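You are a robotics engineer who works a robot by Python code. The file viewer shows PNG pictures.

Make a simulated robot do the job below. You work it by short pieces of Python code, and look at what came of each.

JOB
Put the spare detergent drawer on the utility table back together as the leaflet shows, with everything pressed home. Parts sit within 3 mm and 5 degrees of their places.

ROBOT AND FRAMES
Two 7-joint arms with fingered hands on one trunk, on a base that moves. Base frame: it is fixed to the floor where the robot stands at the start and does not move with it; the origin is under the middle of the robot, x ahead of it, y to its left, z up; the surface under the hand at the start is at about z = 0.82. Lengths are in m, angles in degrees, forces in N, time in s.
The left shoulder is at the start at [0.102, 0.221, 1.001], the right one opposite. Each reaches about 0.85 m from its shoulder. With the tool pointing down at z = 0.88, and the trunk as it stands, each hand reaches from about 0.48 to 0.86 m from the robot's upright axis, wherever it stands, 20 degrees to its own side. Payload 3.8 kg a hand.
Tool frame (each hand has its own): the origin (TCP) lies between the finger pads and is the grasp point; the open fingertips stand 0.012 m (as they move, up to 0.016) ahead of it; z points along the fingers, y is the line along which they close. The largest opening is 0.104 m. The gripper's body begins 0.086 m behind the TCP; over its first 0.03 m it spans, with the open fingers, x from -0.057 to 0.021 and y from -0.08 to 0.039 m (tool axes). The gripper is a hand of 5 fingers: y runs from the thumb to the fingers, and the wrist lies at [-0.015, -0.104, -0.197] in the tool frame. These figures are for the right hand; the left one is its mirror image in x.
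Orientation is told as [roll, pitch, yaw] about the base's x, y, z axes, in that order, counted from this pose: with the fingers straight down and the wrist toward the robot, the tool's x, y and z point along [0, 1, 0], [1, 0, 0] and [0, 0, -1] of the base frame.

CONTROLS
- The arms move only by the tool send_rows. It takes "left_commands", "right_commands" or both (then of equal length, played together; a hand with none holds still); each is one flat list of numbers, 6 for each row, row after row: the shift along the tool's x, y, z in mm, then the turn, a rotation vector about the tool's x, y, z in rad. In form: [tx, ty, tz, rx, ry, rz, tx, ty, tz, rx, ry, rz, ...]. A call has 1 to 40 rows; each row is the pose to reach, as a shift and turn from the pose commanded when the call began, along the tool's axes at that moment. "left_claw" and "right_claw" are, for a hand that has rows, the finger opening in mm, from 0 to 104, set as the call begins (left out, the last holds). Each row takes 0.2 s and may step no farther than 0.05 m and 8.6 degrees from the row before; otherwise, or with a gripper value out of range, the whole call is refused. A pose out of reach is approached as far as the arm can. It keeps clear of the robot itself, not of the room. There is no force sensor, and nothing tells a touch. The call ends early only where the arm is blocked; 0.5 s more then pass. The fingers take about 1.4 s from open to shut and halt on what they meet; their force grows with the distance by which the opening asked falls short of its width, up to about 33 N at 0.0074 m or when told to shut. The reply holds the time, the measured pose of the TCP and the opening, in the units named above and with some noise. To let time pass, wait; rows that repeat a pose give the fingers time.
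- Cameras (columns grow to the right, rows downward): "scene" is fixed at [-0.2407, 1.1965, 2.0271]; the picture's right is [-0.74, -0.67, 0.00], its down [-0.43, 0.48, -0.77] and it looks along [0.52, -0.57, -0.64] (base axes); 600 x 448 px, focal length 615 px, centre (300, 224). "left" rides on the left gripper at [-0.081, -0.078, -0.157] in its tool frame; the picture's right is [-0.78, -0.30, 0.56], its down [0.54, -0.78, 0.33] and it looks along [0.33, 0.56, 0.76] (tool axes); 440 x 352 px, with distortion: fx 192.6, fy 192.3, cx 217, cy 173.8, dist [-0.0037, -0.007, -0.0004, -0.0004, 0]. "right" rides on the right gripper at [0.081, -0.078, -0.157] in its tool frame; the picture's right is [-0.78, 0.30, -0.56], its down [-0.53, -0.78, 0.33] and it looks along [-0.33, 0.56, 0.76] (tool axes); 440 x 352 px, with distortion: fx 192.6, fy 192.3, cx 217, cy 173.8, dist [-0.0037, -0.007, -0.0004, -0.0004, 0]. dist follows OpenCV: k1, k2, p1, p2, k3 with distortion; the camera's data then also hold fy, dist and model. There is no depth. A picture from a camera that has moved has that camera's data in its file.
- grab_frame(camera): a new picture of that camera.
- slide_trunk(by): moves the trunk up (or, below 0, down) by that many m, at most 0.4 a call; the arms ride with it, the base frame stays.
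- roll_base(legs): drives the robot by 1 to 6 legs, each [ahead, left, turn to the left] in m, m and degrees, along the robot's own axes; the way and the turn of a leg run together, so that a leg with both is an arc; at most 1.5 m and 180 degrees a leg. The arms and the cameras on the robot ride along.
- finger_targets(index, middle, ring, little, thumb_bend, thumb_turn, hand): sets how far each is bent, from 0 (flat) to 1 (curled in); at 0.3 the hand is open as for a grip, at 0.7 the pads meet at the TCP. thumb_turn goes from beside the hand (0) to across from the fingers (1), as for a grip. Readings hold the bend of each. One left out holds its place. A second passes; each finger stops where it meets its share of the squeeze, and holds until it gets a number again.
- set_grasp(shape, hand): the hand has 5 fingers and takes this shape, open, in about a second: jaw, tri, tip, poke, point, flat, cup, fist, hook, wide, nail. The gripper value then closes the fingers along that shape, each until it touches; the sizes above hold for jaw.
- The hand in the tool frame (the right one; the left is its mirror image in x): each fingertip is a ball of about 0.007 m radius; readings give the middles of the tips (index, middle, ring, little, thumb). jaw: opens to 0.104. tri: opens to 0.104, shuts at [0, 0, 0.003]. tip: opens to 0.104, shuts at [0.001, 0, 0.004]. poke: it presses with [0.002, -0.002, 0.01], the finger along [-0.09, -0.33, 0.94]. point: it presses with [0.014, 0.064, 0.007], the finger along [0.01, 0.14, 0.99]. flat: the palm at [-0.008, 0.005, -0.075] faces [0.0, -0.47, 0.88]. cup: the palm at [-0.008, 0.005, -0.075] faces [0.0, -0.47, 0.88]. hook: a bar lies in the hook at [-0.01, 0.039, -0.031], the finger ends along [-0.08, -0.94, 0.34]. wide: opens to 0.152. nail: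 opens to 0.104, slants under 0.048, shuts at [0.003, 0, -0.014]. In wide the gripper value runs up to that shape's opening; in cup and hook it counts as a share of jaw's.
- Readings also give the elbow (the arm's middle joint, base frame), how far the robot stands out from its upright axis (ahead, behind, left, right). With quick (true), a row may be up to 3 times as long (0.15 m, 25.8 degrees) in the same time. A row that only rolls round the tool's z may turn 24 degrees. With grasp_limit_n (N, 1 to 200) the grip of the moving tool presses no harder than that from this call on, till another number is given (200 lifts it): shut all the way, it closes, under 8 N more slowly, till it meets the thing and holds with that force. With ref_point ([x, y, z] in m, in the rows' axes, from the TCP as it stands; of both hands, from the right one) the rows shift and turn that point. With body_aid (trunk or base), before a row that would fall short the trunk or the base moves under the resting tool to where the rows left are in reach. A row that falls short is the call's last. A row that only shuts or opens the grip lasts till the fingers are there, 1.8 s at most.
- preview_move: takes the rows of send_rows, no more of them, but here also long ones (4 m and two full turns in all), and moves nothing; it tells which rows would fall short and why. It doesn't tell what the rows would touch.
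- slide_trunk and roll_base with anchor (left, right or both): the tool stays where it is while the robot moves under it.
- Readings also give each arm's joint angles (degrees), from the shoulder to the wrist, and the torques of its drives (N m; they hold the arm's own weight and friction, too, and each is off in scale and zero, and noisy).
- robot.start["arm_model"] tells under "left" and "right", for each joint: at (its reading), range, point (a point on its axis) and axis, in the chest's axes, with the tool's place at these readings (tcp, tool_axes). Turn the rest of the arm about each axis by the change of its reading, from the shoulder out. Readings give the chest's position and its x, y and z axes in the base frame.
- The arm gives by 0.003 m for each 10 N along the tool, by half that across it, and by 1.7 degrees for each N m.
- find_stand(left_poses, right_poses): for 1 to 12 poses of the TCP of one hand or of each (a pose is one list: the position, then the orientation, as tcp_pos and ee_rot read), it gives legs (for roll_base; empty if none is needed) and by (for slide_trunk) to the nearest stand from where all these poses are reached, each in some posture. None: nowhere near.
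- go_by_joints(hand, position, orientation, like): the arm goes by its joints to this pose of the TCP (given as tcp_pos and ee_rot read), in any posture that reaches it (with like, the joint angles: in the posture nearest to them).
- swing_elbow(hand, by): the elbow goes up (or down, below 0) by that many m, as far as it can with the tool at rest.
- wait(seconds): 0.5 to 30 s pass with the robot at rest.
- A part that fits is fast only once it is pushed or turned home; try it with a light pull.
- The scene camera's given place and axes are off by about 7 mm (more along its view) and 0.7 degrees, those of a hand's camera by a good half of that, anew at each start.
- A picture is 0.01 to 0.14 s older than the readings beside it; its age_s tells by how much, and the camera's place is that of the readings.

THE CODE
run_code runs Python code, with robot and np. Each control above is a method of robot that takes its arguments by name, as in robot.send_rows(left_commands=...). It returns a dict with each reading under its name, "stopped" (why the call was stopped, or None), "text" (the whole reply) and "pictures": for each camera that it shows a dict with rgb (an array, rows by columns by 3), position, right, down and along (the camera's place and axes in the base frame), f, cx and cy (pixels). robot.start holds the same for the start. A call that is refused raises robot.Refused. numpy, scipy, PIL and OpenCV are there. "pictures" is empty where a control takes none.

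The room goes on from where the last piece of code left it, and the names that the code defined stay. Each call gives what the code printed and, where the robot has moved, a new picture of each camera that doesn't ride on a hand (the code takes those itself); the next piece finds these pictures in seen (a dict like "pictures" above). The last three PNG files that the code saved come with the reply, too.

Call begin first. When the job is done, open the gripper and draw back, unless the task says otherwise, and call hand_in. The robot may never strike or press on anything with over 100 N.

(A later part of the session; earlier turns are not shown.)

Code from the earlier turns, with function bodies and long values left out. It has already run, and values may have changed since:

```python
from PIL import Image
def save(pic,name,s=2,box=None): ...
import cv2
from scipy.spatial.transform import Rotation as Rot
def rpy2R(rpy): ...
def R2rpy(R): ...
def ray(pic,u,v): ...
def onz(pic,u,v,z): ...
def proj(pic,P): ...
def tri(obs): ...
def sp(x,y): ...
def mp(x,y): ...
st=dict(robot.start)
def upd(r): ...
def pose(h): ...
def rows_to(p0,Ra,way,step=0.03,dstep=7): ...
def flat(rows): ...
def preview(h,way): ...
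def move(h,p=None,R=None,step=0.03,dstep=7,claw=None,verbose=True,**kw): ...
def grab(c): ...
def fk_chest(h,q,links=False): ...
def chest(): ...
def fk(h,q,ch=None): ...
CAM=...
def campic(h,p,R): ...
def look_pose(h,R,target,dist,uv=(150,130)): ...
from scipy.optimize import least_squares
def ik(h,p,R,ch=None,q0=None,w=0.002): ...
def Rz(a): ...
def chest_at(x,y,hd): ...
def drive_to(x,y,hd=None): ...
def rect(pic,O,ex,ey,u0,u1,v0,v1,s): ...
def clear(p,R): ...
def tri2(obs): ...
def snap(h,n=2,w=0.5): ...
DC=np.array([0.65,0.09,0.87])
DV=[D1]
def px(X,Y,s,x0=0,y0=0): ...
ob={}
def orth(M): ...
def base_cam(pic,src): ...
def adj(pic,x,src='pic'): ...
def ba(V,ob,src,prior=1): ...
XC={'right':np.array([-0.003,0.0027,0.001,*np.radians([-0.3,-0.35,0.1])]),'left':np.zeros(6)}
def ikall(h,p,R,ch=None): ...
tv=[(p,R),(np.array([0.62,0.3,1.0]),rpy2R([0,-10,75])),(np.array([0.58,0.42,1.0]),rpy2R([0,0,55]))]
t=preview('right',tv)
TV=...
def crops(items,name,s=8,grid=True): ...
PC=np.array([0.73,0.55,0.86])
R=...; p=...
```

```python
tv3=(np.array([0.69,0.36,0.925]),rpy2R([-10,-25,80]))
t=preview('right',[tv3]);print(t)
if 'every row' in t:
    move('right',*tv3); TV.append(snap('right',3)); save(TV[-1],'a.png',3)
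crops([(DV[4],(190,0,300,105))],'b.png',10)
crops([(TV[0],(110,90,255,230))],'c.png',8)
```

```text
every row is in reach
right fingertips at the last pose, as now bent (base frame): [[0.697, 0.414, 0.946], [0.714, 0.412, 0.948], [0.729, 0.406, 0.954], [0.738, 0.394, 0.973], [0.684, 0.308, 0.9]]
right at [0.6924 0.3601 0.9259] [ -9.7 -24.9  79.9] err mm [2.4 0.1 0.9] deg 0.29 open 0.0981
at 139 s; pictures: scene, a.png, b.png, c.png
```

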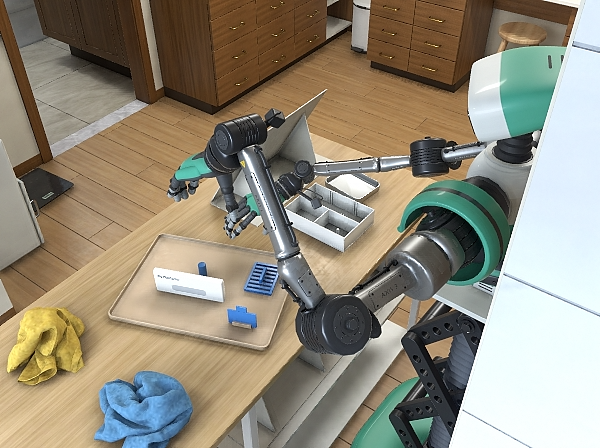

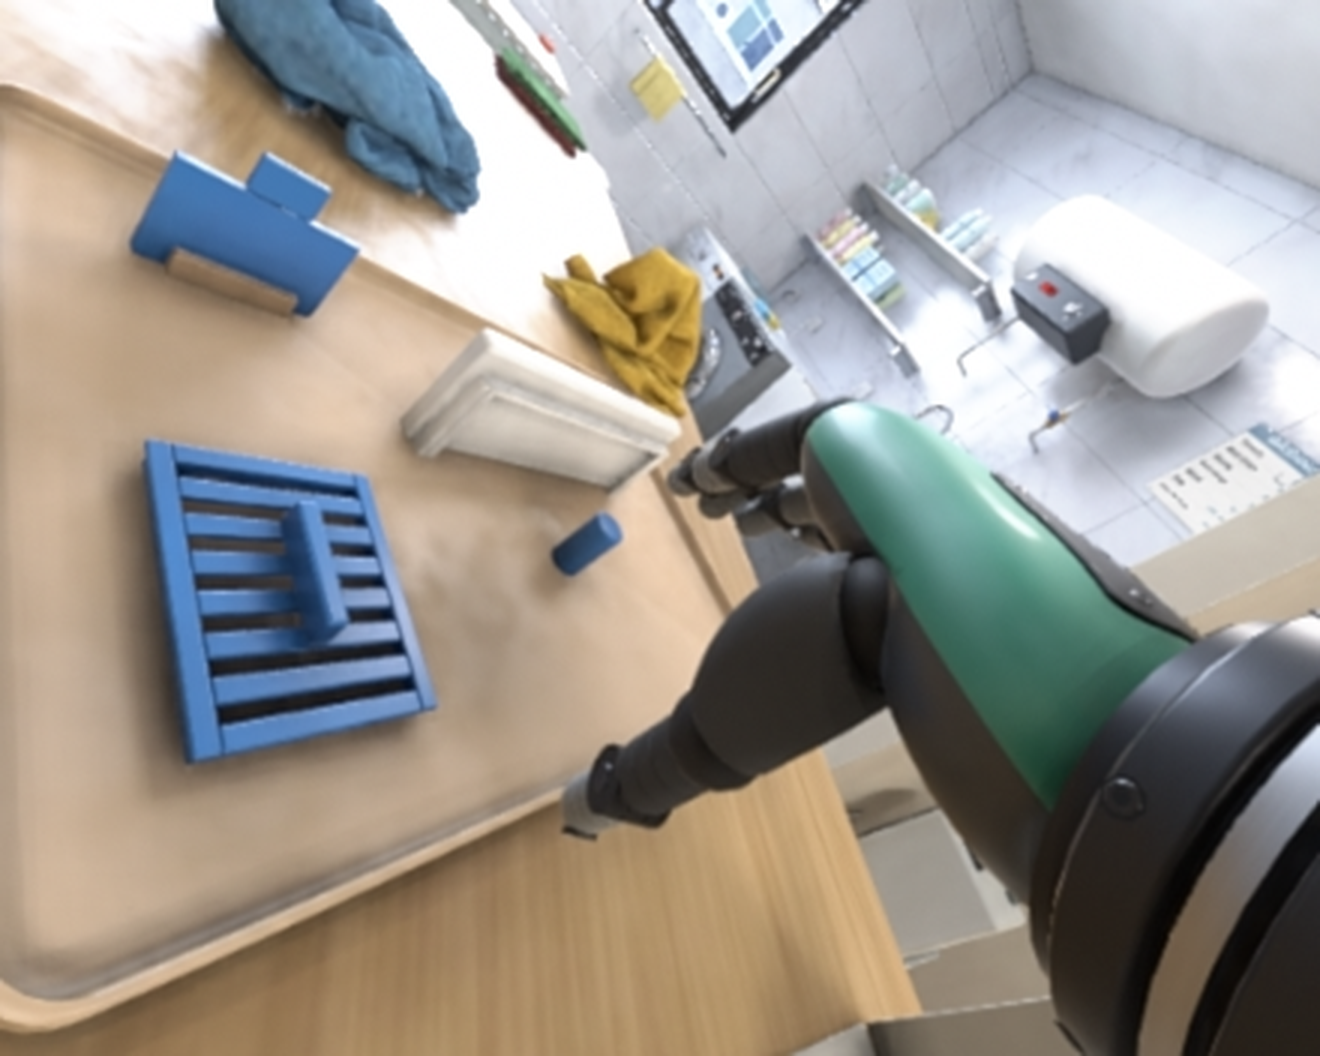

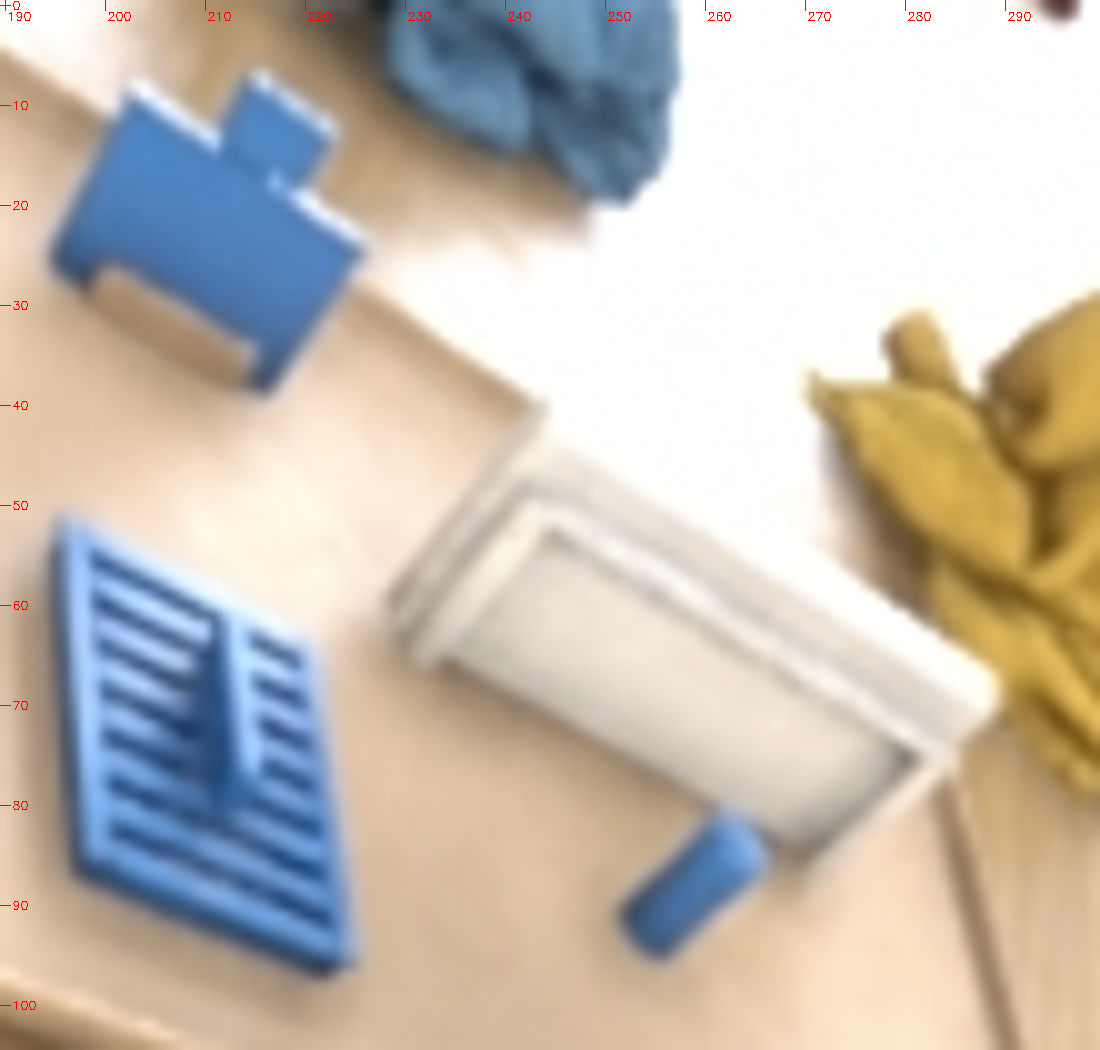

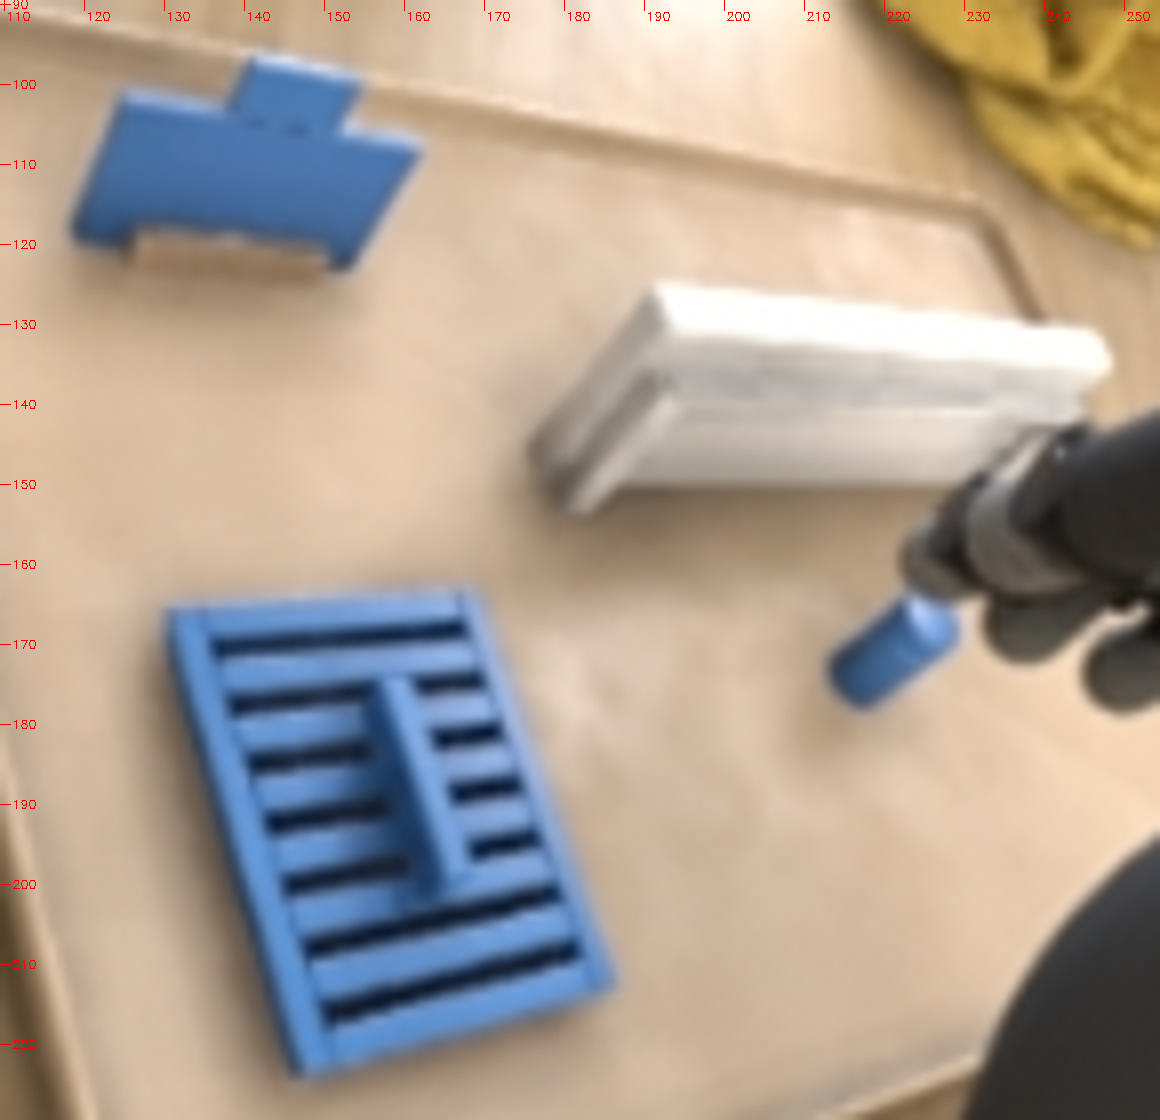

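```python
crops([(TV[1],(105,115,262,285))],'a.png',7)
crops([(TV[2],(35,40,235,260))],'b.png',6)
move('right',[0.62,0.2,1.0],rpy2R([0,0,60]))
```

```text
right at [0.6205 0.2003 1.0004] [-0.3 -0.3 60.1] err mm [0.5 0.3 0.4] deg 0.44 open 0.0981
at 141 s; pictures: scene, a.png, b.png
```

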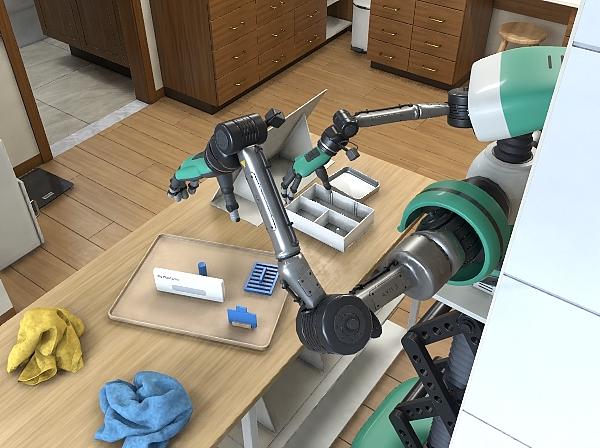

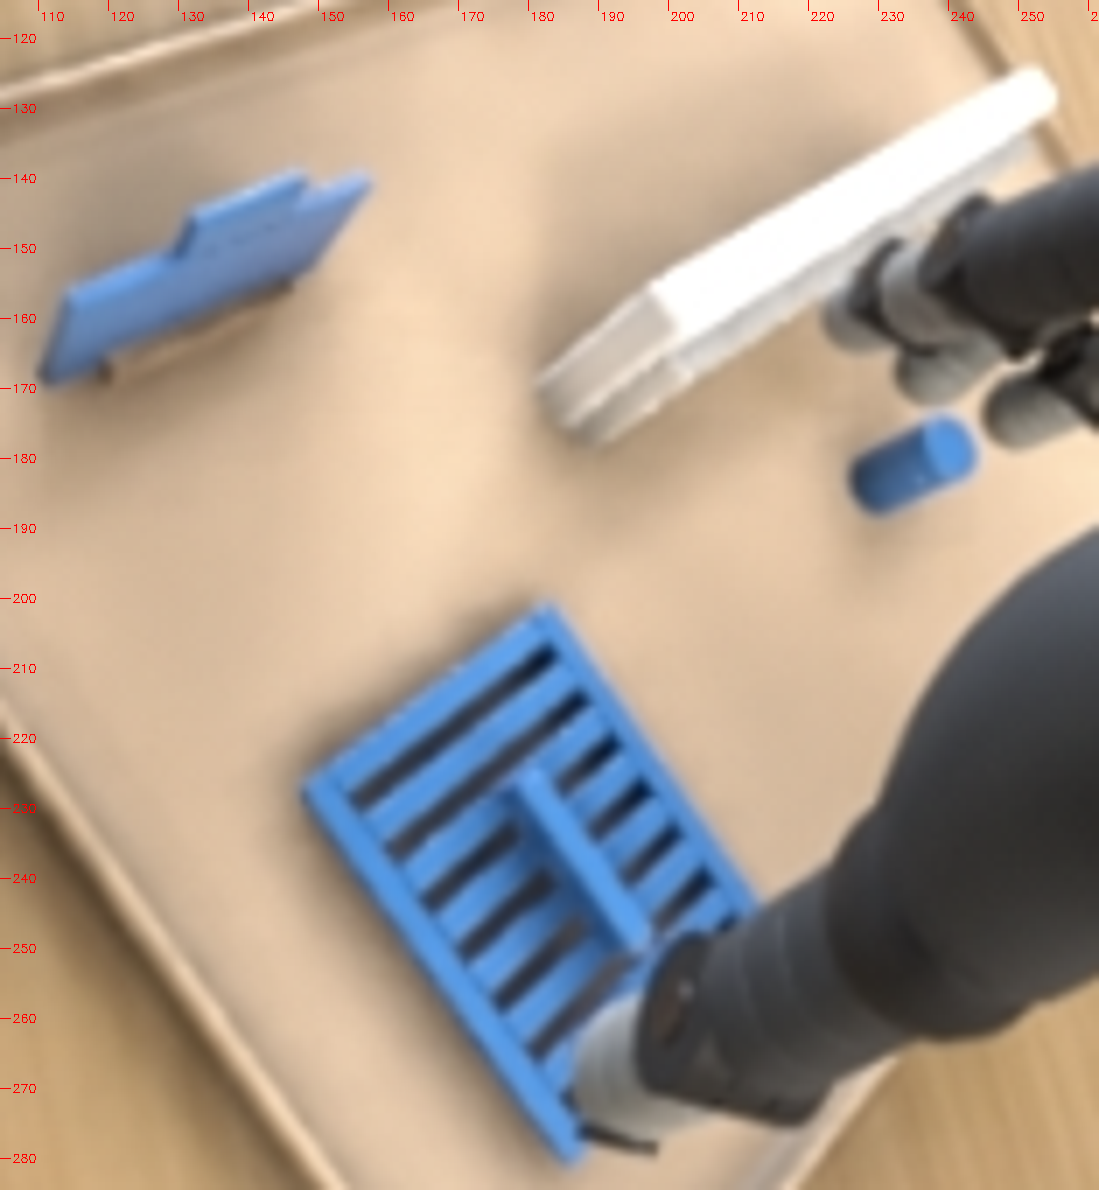

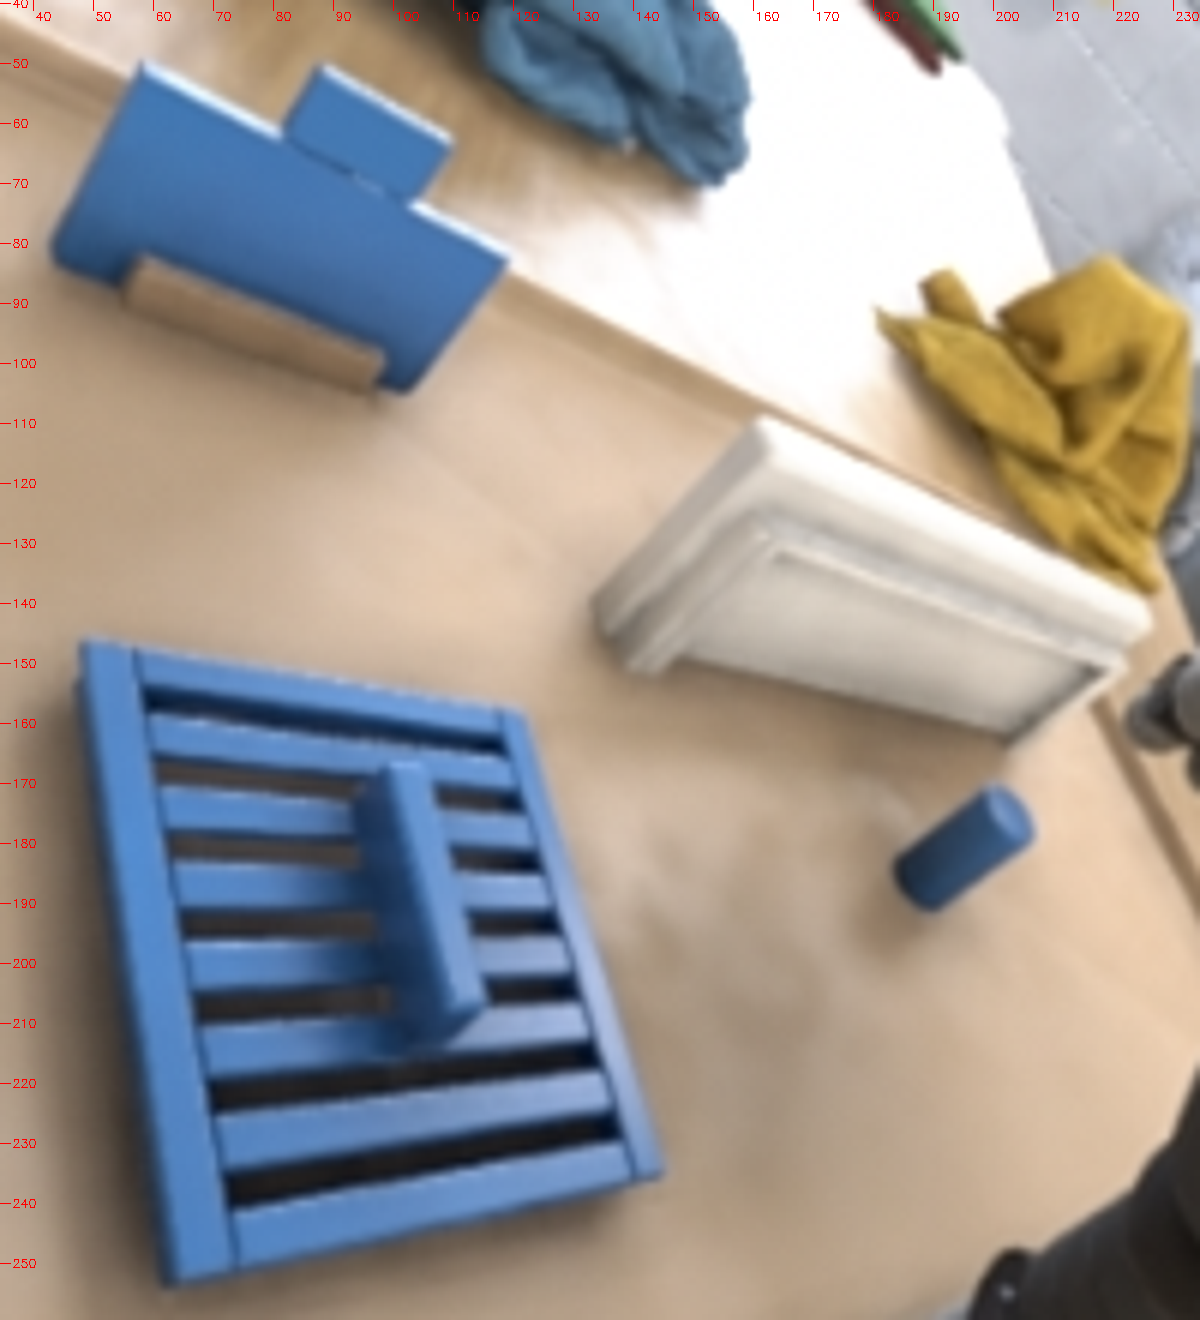

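```python
def addob(ob,i,s,x0,y0,**d):
    for k,(X,Y) in d.items(): ob.setdefault(k,[]).append((i,)+px(X,Y,s,x0,y0))
V=DV+TV
addob(ob,4,4,0,0,RL=(510,351),RR=(218,696),post=(569,525),mc=(686,661),mr=(393,502),cl=(752,520),mf=(910,790),I=(777,692),II=(601,786))
addob(ob,4,10,190,0,dA=(130,82),dB=(370,243),tA=(255,73),tB=(338,128),g1=(62,515),g2=(312,640),g3=(358,965),g4=(82,865),cap=(738,843),pA=(545,402))
addob(ob,5,8,110,90,dA=(122,92),dB=(428,143),tA=(252,55),tB=(365,78),g1=(166,606),g2=(476,588),g3=(618,988),g4=(298,1072),cap=(934,618),pA=(657,281),pAb=(668,322),h1=(392,676),h2=(450,882),pBb=(1114,365))
addob(ob,5,3,0,0,sc=(695,870))
addob(ob,6,3,0,0,sc=(805,886))
addob(ob,6,7,105,115,dA=(68,292),dB=(372,175),tA=(192,213),tB=(306,174),g1=(303,783),g2=(549,601),g4=(572,1168),cap=(950,447),pA=(650,284),pAb=(680,334),pBb=(1062,100),h1=(523,770),h2=(640,945))
addob(ob,7,6,35,40,dA=(143,62),dB=(514,256),tA=(324,63),tB=(456,140),g1=(83,638),g2=(524,709),g3=(665,1170),g4=(172,1282),cap=(1008,816),pA=(762,415),pAb=(776,452),pBb=(1155,622),h1=(401,762),h2=(468,1005))
for src in('tcp','fk','pic'):
    X,PT=ba(V,ob,src)
for v in V:
    a=base_cam(v,'pic');b=base_cam(v,'tcp');c=base_cam(v,'fk')
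    print((a[0]-b[0])*1000,(c[0]-b[0])*1000,np.degrees(Rot.from_matrix(b[1].T@a[1]).as_rotvec()),np.degrees(Rot.from_matrix(b[1].T@c[1]).as_rotvec()))
```

```text
tcp rms 0.485 t mm [-2.8408  2.312  -0.2624] r deg [-0.2468  0.0365 -0.2781]
fk rms 0.385 t mm [-1.9084  3.2267 -3.7504] r deg [-0.2865 -0.0356 -0.103 ]
pic rms 0.469 t mm [-3.643   3.6048 -0.6344] r deg [-0.1346 -0.0098 -0.0443]
[ 1.5589 -1.3396  0.0687] [-0.3595 -0.9954 -1.1147] [-0.0429  0.0776  0.0138] [0.1069 0.0401 0.0392]
[ 2.0536 -0.1679  1.4059] [ 0.7064 -0.4072 -0.8659] [-0.0073  0.1757  0.0189] [-0.0166  0.0422  0.029 ]
[0.4595 0.6814 1.0755] [-1.1478  0.8066 -0.3641] [ 0.0165  0.0683 -0.0715] [ 0.0917  0.007  -0.0331]
[1.6819 0.7794 0.3871] [0.474  0.6721 0.6344] [-0.0777 -0.1202 -0.0498] [ 0.0306 -0.1347  0.073 ]
[0.6866 0.7477 0.3855] [-0.8394  1.4422 -0.2882] [-0.039   0.1755 -0.0686] [-0.0265 -0.0375 -0.0779]
[ 1.0937 -1.2386  0.6896] [ 1.1092 -0.503   0.6351] [ 0.0408  0.0673 -0.0982] [ 0.027   0.0305 -0.0639]
[ 3.0202 -0.2903  1.7072] [0.5435 0.7838 0.7525] [-0.0099  0.0298 -0.136 ] [ 0.0175 -0.0831 -0.0902]
[1.3443 0.6395 0.9228] [0.5333 0.6396 0.5879] [ 0.0005  0.2011 -0.083 ] [-0.0201  0.1775 -0.0258]
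at 141 s; pictures: none, as the robot has not moved
```

```python
def meanR(Rs): return orth(np.mean(Rs,0))
NOM={}
def setnom(h,V):
    NOM[h]=(np.mean([(v['tcp'][1].T@(v['position']-v['tcp'][0])+v['fk'][1].T@(v['position']-v['fk'][0]))/2 for v in V],0),
            meanR([meanR([v['tcp'][1],v['fk'][1]]).T@base_cam(v,'pic')[1] for v in V]))
setnom('right',V); NOM['left']=CAM['left']; print(NOM['right'])
def toolpose(v):
    c,C=NOM[v['hand']]; o,W=base_cam(v,'pic'); Rp=W@C.T; pp=o-Rp@c
    return (pp+v['tcp'][0]+v['fk'][0])/3, meanR([Rp,v['tcp'][1],orth(v['fk'][1])])
def cal(v,x=None,dv=None):
    h=v['hand']; x=XC[h] if x is None else x
    p,R=v['tp'] if 'tp' in v else toolpose(v)
    if dv is not None: p=p+dv[:3]; R=Rot.from_rotvec(dv[3:]).as_matrix()@R
    c,C=NOM[h]; o=p+R@(c+C@x[:3]); W=R@C@Rot.from_rotvec(x[3:]).as_matrix()
    q=dict(v); q.update(position=o,right=W[:,0],down=W[:,1],along=W[:,2],tp=(p,R)); return q
def ba2(V,ob,sp=0.35):
    for v in V: v['tp']=toolpose(v)
    ks=list(ob); P0=np.array([tri([(cal(V[i]),u,v) for i,u,v in ob[k]])[0] for k in ks]); n=len(V)
    byv=[[(j,u,v) for j,k in enumerate(ks) for i,u,v in ob[k] if i==m] for m in range(n)]
    def un(z): return {'right':z[:6],'left':z[6:12]},z[12:12+6*n].reshape(n,6),z[12+6*n:].reshape(-1,3)
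    def f(z):
        X,D,P=un(z); e=[]
        for m in range(n):
            if byv[m]:
                a=np.array(byv[m]); e.append((proj(cal(V[m],X[V[m]['hand']],D[m]),P[a[:,0].astype(int)])-a[:,1:]).ravel()/sp)
        w=np.r_[[1/0.003]*3,[1/0.005]*3]; wd=np.r_[[1/0.0005]*3,[1/0.0015]*3]
        return np.r_[np.concatenate(e),X['right']*w,X['left']*w,(D*wd).ravel()]
    s=least_squares(f,np.r_[XC['right'],XC['left'],np.zeros(6*n),P0.ravel()],x_scale=0.001,loss='soft_l1',f_scale=2)
    X,D,P=un(s.x); ne=2*sum(map(len,byv)); cov=np.linalg.inv(s.jac.T@s.jac); sd=np.sqrt(np.diag(cov))
    print('rms',np.sqrt(np.mean(s.fun[:ne]**2))*sp)
    for i,h in enumerate(X): print(h,X[h][:3]*1000,np.degrees(X[h][3:]),'sd',sd[6*i:6*i+3]*1000,np.degrees(sd[6*i+3:6*i+6]))
    print('view corr mm',(D[:,:3]*1000).round(1).tolist())
    return X,D,dict(zip(ks,P))
X,D,PT=ba2(V,ob); XC.update(X)
for k in PT: print(k,PT[k])
def az(a,b): d=PT[b]-PT[a]; return round(np.degrees(np.arctan2(d[1],d[0])),2),round(np.linalg.norm(d),4)
for a,b in[('dA','dB'),('tA','tB'),('g1','g2'),('g4','g3'),('g4','g1'),('g3','g2'),('h2','h1'),('pAb','pBb'),('pA','pAb'),('mr','mf'),('RR','RL'),('mc','cl')]: print(a,b,az(a,b))
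```

```text
(array([ 0.0803, -0.0773, -0.1579]), array([[-0.7759, -0.5349, -0.3344],
       [ 0.2961, -0.7768,  0.5557],
       [-0.5571,  0.3322,  0.7611]]))
rms 0.32160028036533017
right [-2.7774  3.5031 -0.8632] [-0.1865 -0.2326 -0.0507] sd [0.9211 0.639  1.0167] [0.1079 0.1208 0.0889]
left [-0. -0. -0.] [ 0. -0.  0.] sd [3. 3. 3.] [0.2865 0.2865 0.2865]
view corr mm [[-0.2, -0.2, -0.0], [0.1, 0.0, -0.1], [0.2, 0.2, 0.0], [-0.0, -0.3, 0.1], [-0.2, 0.2, 0.2], [0.7, -0.0, -0.2], [-0.2, 0.0, 0.1], [-0.3, 0.0, -0.2]]
RL [0.5218 0.1586 0.8759]
RR [ 0.5329 -0.0002  0.877 ]
I [0.6873 0.1293 0.8272]
II [0.6386 0.0476 0.8262]
post [0.5737 0.1217 0.8562]
mc [0.6357 0.0873 0.8762]
mr [0.5293 0.079  0.8744]
cl [0.6308 0.1643 0.8761]
mf [0.7431 0.0943 0.8767]
sc [0.7843 0.2425 0.8225]
dA [0.508  0.5246 0.8737]
dB [0.5752 0.5582 0.8742]
tA [0.5295 0.5354 0.892 ]
tB [0.5535 0.5464 0.8928]
g1 [0.5543 0.4231 0.8339]
g2 [0.6222 0.4585 0.8352]
g3 [0.6721 0.3629 0.8354]
g4 [0.6042 0.3272 0.8325]
cap [0.7501 0.4881 0.8629]
pA [0.6332 0.5231 0.8967]
pAb [0.6372 0.5089 0.8986]
h1 [0.602  0.4165 0.8469]
h2 [0.624  0.3712 0.8494]
pBb [0.8024 0.5953 0.9002]
dA dB (np.float64(26.58), np.float64(0.0751))
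tA tB (np.float64(24.55), np.float64(0.0264))
g1 g2 (np.float64(27.56), np.float64(0.0766))
g4 g3 (np.float64(27.76), np.float64(0.0767))
g4 g1 (np.float64(117.5), np.float64(0.1081))
g3 g2 (np.float64(117.54), np.float64(0.1079))
h2 h1 (np.float64(115.85), np.float64(0.0504))
pAb pBb (np.float64(27.62), np.float64(0.1864))
pA pAb (np.float64(-74.1), np.float64(0.0149))
mr mf (np.float64(4.08), np.float64(0.2144))
RR RL (np.float64(94.0), np.float64(0.1592))
mc cl (np.float64(93.69), np.float64(0.0772))
at 141 s; pictures: none, as the robot has not moved
```

```python
move('right',[0.55,-0.15,1.05],rpy2R([0,0,60]))
def claw(h,w,n=1,**kw):
    r=upd(robot.send_rows(**{h+'_commands':[0.0]*6*n,h+'_claw':w},**kw)); return r
ims=[]
for sh in('jaw','tri','tip'):
    upd(robot.set_grasp(shape=sh,hand='right'))
    for w in (40,20,4):
        claw('right',w); upd(robot.wait(seconds=0.5))
        print(sh,w,st['right_opening'],st['right_bend'],st['right_fingertips'])
    ims.append(grab('right')['rgb'][100:300,150:350])
save(np.hstack(ims),'a.png',2.5)
```

```text
right at [ 0.5504 -0.1514  1.0504] [-0.2  0.  60.1] err mm [ 0.4 -1.4  0.4] deg 0.22 open 0.0981
jaw 40 0.0406 [0.55, 0.55, 0.54, 0.55, 0.54, 1.0] [[0.0059, 0.0272, 0.0038], [-0.0102, 0.0272, 0.0045], [-0.0287, 0.0287, 0.0009], [-0.0429, 0.0285, -0.0122], [-0.0004, -0.0281, 0.0024]]
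jaw 20 0.0211 [0.63, 0.63, 0.62, 0.62, 0.62, 1.0] [[0.0059, 0.0169, 0.0034], [-0.011, 0.0172, 0.0039], [-0.0277, 0.0178, 0.0005], [-0.0429, 0.0204, -0.0122], [-0.0002, -0.0178, 0.0035]]
jaw 4 0.0022 [0.68, 0.68, 0.68, 0.68, 0.69, 1.0] [[0.0065, 0.0087, 0.0037], [-0.0113, 0.0087, 0.0038], [-0.0282, 0.0098, 0.0014], [-0.0423, 0.0122, -0.0124], [-0.0003, -0.0088, 0.0031]]
tri 40 0.0397 [0.55, 0.55, 0.95, 0.96, 0.55, 1.0] [[0.0082, 0.0266, 0.004], [-0.0097, 0.0272, 0.004], [-0.0252, -0.0072, -0.0547], [-0.0366, -0.0077, -0.0622], [-0.0003, -0.0283, 0.0038]]
tri 20 0.0192 [0.62, 0.63, 0.95, 0.96, 0.62, 1.0] [[0.0083, 0.017, 0.0043], [-0.0094, 0.0163, 0.0036], [-0.0252, -0.0072, -0.0547], [-0.037, -0.0079, -0.0626], [0.0, -0.018, 0.004]]
tri 4 0.0048 [0.69, 0.68, 0.95, 0.96, 0.68, 1.0] [[0.0085, 0.0087, 0.0041], [-0.0086, 0.0088, 0.0034], [-0.0258, -0.0065, -0.0549], [-0.0373, -0.0085, -0.0619], [-0.0003, -0.0094, 0.0031]]
tip 40 0.0382 [0.54, 0.93, 0.95, 0.96, 0.55, 1.0] [[-0.0001, 0.0258, 0.0036], [-0.0091, -0.0042, -0.0485], [-0.024, -0.0074, -0.0545], [-0.0369, -0.0082, -0.0612], [-0.0002, -0.0277, 0.0031]]
tip 20 0.0186 [0.62, 0.93, 0.95, 0.96, 0.62, 1.0] [[0.0002, 0.0155, 0.004], [-0.0091, -0.0041, -0.0465], [-0.0245, -0.0066, -0.0552], [-0.037, -0.0082, -0.0606], [0.0001, -0.0177, 0.003]]
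tip 4 0.0036 [0.67, 0.93, 0.95, 0.96, 0.68, 1.0] [[0.0013, 0.0089, 0.0037], [-0.0089, -0.0048, -0.0473], [-0.0255, -0.0067, -0.0547], [-0.0371, -0.0081, -0.0619], [-0.0001, -0.0101, 0.0032]]
at 165 s; pictures: scene, a.png
```

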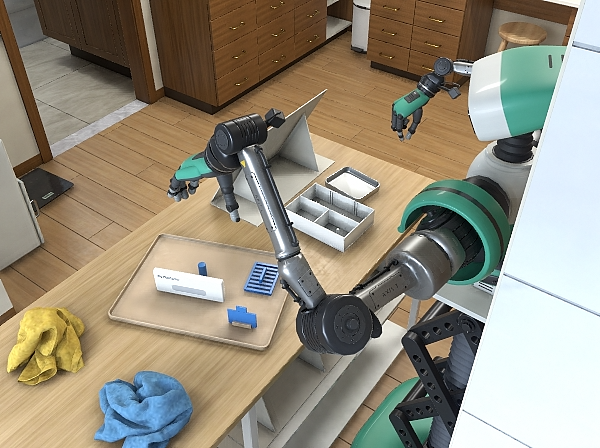

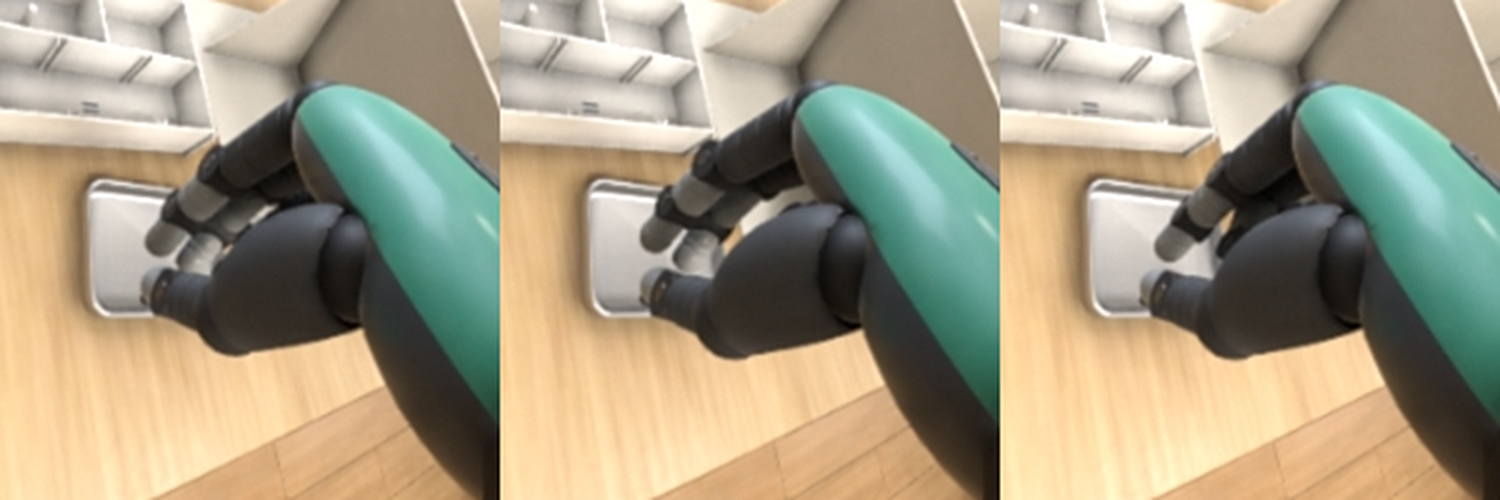

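```python
upd(robot.set_grasp(shape='tri',hand='left'))
lv=[(np.array([0.55,0.62,1.0]),rpy2R([0,0,-60])),(np.array([0.62,0.5,0.99]),rpy2R([0,10,-20])),(np.array([0.6,0.2,0.98]),rpy2R([0,10,0])),(np.array([0.6,0.2,0.98]),rpy2R([0,0,-50]))]
for p,R in lv:
    q,e,m=ik('left',p,R); c,C=chest(); print(q,e,m,c+C@fk_chest('left',q,True)[2][3])
t=preview('left',lv);print(t)
```

```text
[ 36.  70. -31.  79. 106. -75. -67.] 0.0 40.0 [0.1832 0.6724 1.1989]
[ 59.  60. -60.  91.  72. -65.   5.] 0.0 50.0 [0.2488 0.6464 1.2005]
[ 80.  24. -90.  94.  53. -76.  71.] 0.0 39.0 [0.3794 0.5042 1.2223]
[ 62.  33. -70.  96.  62. -59.   6.] 0.0 48.0 [0.3351 0.5461 1.1588]
every row is in reach
left fingertips at the last pose, as now bent (base frame): [[0.631, 0.15, 0.978], [0.645, 0.16, 0.977], [0.615, 0.221, 1.034], [0.622, 0.23, 1.037], [0.562, 0.245, 0.979]]
at 166 s; pictures: scene
```

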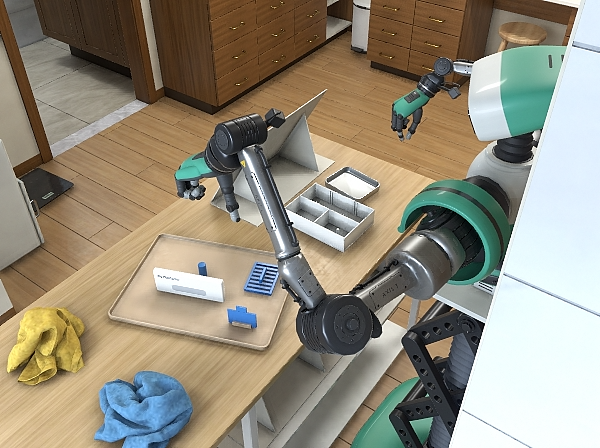

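```python
LV=[]
move('left',[0.54,0.64,1.15],rpy2R([0,0,-20])); print(st['left_elbow'])
for p,R in lv:
    move('left',p,R); print(st['left_elbow'],st['left_joint angles']); LV.append(snap('left',3))
def overlay(pic,pts,box=(0,0,440,352),s=3,segs=()):
    im=Image.fromarray(pic['rgb']).crop(box); im=np.array(im.resize((int(im.width*s),int(im.height*s)),Image.BICUBIC))
    def T(P): return ((proj(pic,P)-box[:2]+0.5)*s)
    for a,b in segs:
        q=T(np.linspace(a,b,6)); cv2.polylines(im,[np.round(q*16).astype(np.int32)],False,(255,0,0),1,cv2.LINE_AA,4)
    for k,P in pts.items():
        if (P-pic['position'])@pic['along']<0.03: continue
        x,y=T(P)[0]
        if 0<x<im.shape[1] and 0<y<im.shape[0]:
            cv2.circle(im,(int(x*16),int(y*16)),2*16,(255,0,0),-1,cv2.LINE_AA,4); cv2.putText(im,k,(int(x)+4,int(y)-4),0,0.4,(200,0,0))
    return im
def put(name,*ims):
    Hh=max(i.shape[0] for i in ims); Image.fromarray(np.hstack([np.pad(i,((0,Hh-i.shape[0]),(0,0),(0,0))) for i in ims])).save(name)
put('a.png',overlay(cal(LV[0]),PT,(180,20,440,260),5))
put('b.png',overlay(cal(LV[1]),PT,(180,80,440,340),5))
put('c.png',overlay(cal(LV[2]),PT,(190,60,440,300),5))
```

```text
left at [0.5408 0.6402 1.1521] [  0.    0.  -19.9] err mm [0.8 0.2 2.1] deg 0.1 open 0.1021
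[0.1702, 0.6634, 1.1687]
left at [0.5481 0.6198 0.997 ] [ -0.2   0.  -60.2] err mm [-1.9 -0.2 -3. ] deg 0.28 open 0.1021
[0.2002, 0.6322, 1.1252] [26.0, 51.8, -1.6, 78.2, 83.9, -91.9, -66.1]
left at [0.6201 0.4984 0.9928] [  0.    9.7 -20.1] err mm [ 0.1 -1.6  2.8] deg 0.32 open 0.1021
[0.2516, 0.5874, 1.1029] [35.2, 39.9, -18.4, 91.2, 50.3, -84.6, -6.4]
left at [0.6042 0.1991 0.98  ] [0.  9.9 0.2] err mm [ 4.2 -0.9  0. ] deg 0.22 open 0.1021
[0.3232, 0.4446, 1.0872] [46.2, 11.3, -49.0, 93.0, 21.3, -95.0, 46.6]
left at [0.5965 0.202  0.981 ] [ -0.2  -0.2 -49.9] err mm [-3.5  2.   1. ] deg 0.3 open 0.1021
[0.3055, 0.504, 1.0878] [43.9, 23.0, -46.3, 97.0, 49.3, -72.4, -3.9]
at 178 s; pictures: scene, a.png, b.png, c.png
```

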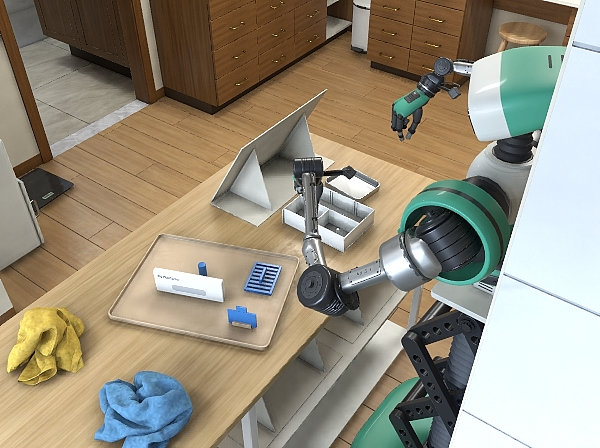

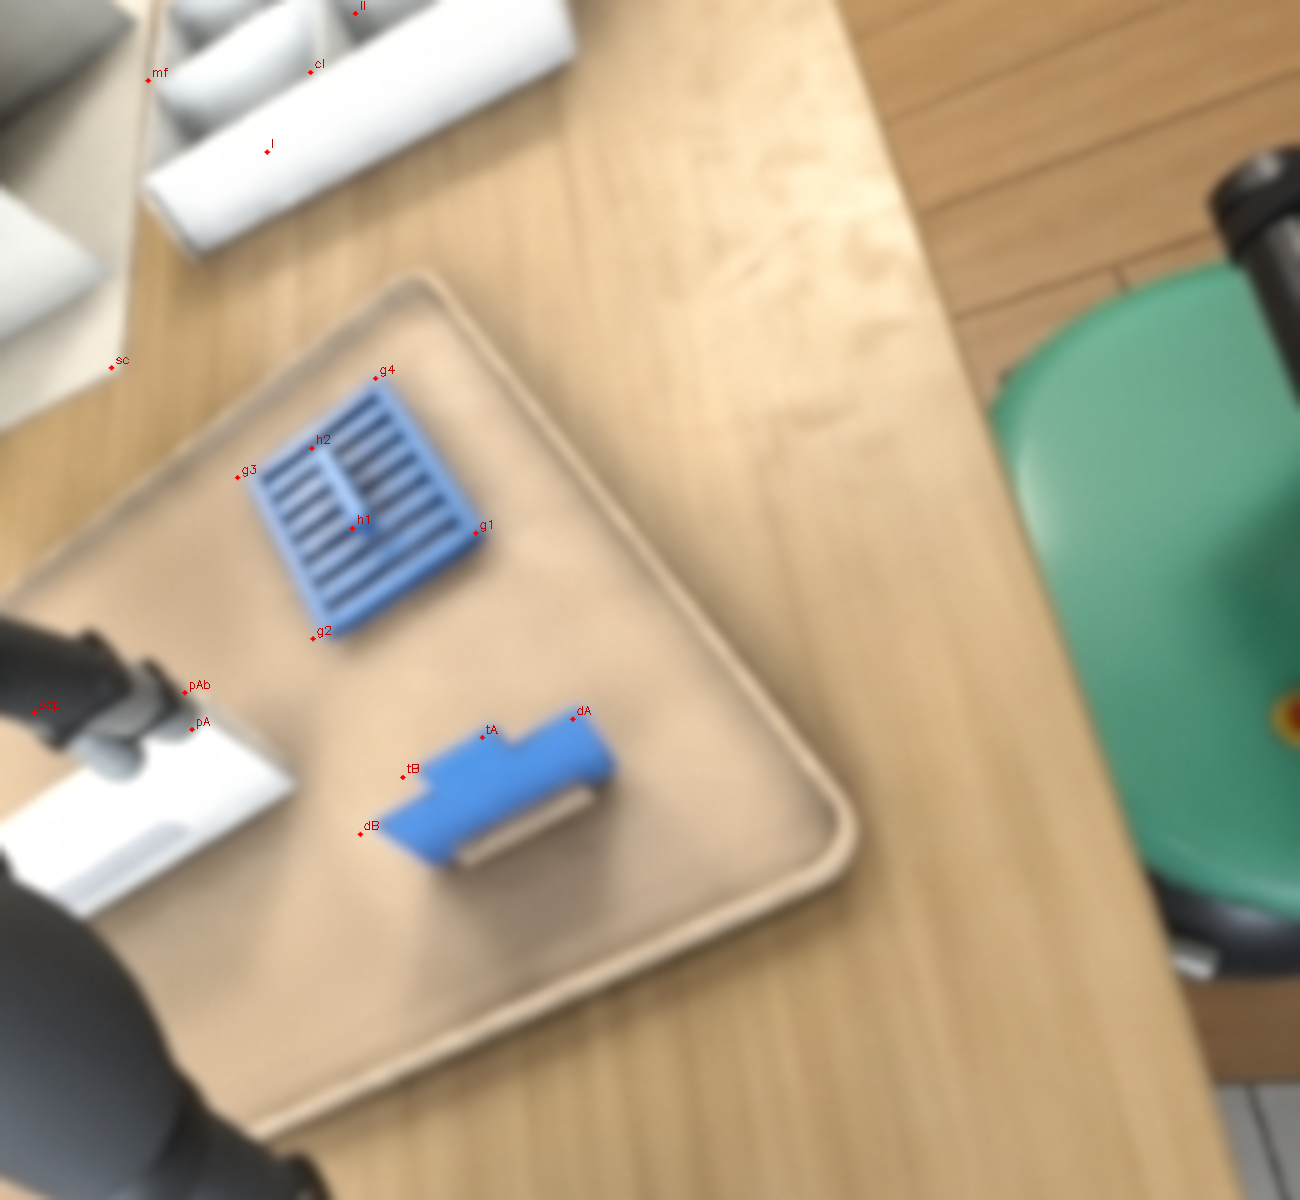

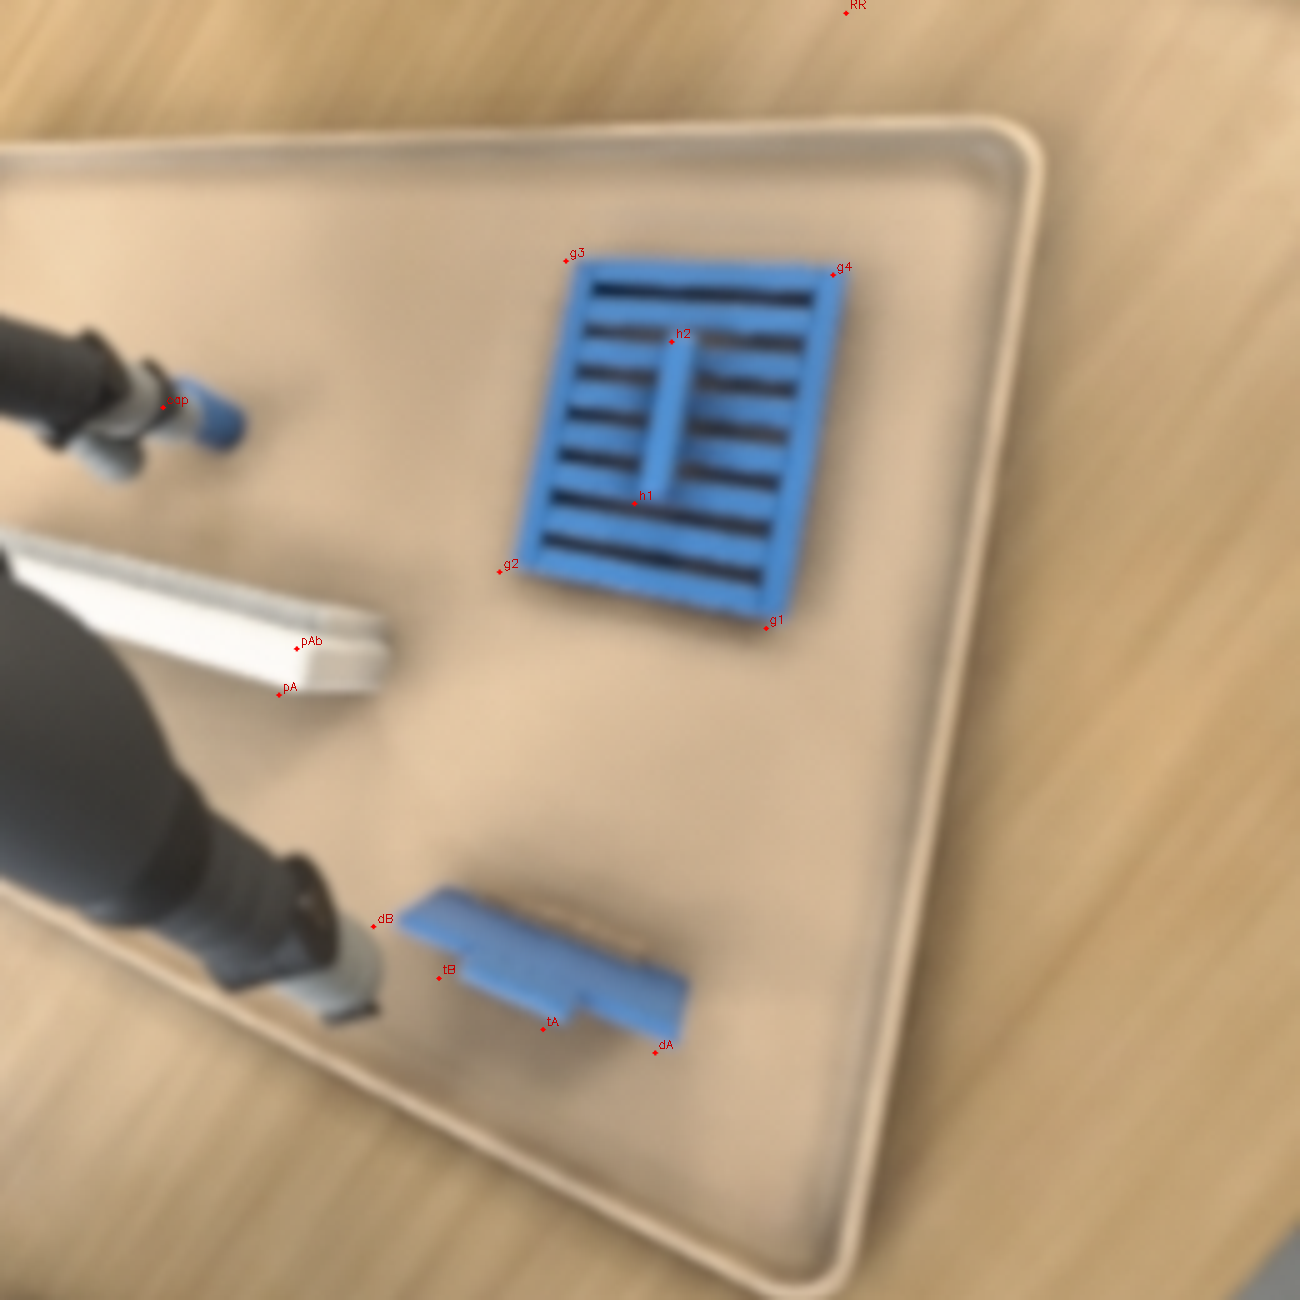

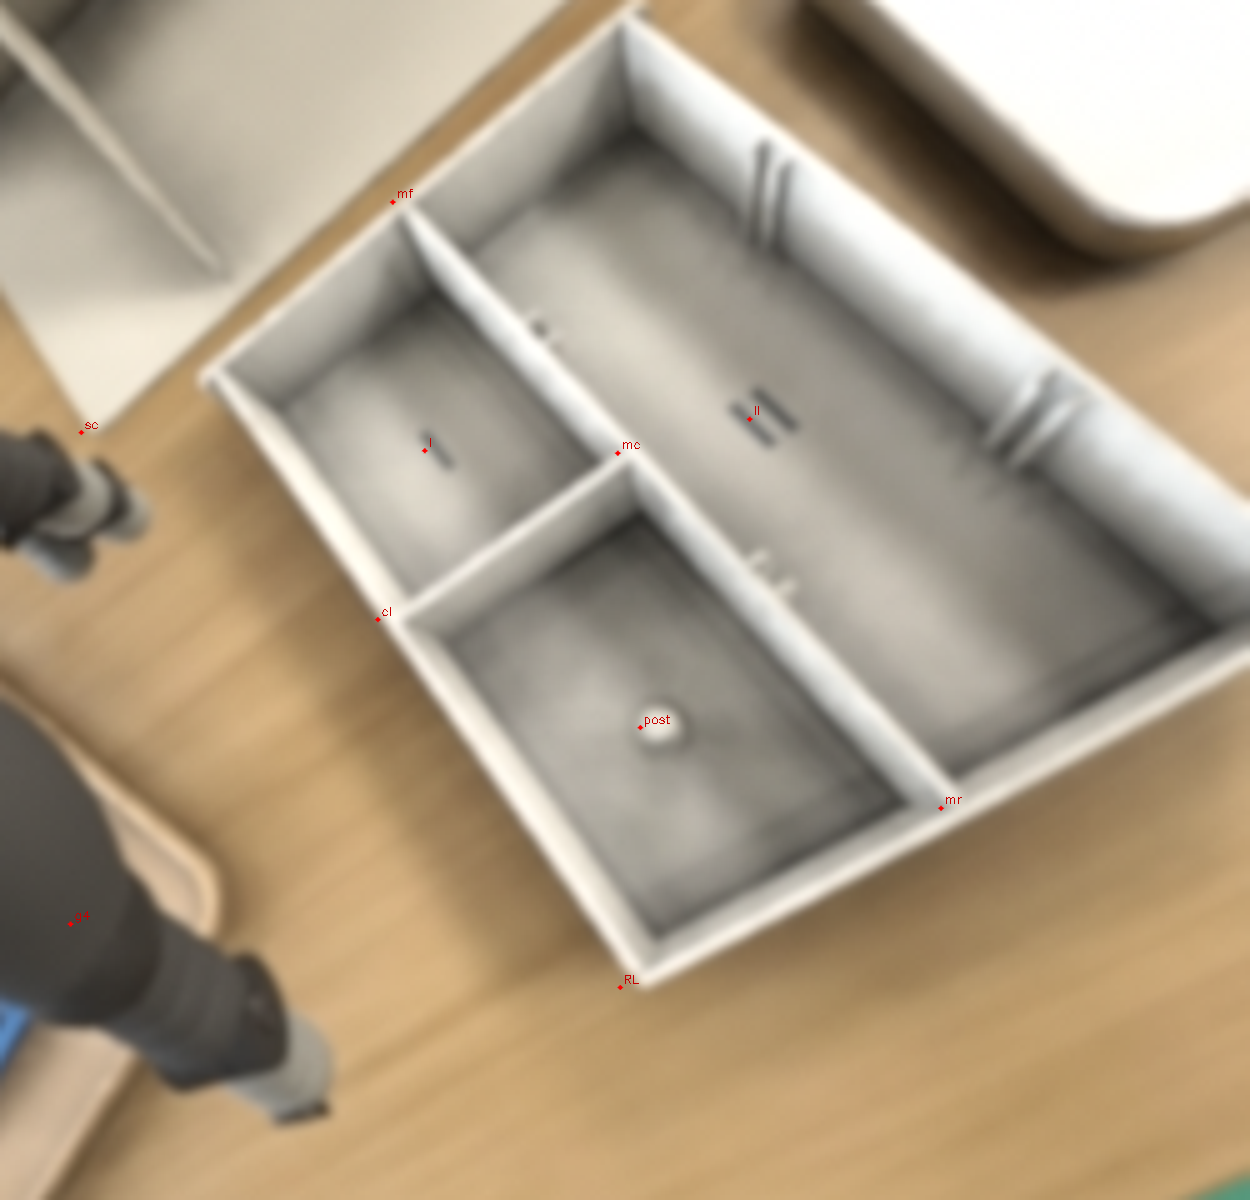

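```python
put('a.png',overlay(cal(LV[3]),PT,(160,30,400,270),5))
```

```text
at 178 s; pictures: a.png
```

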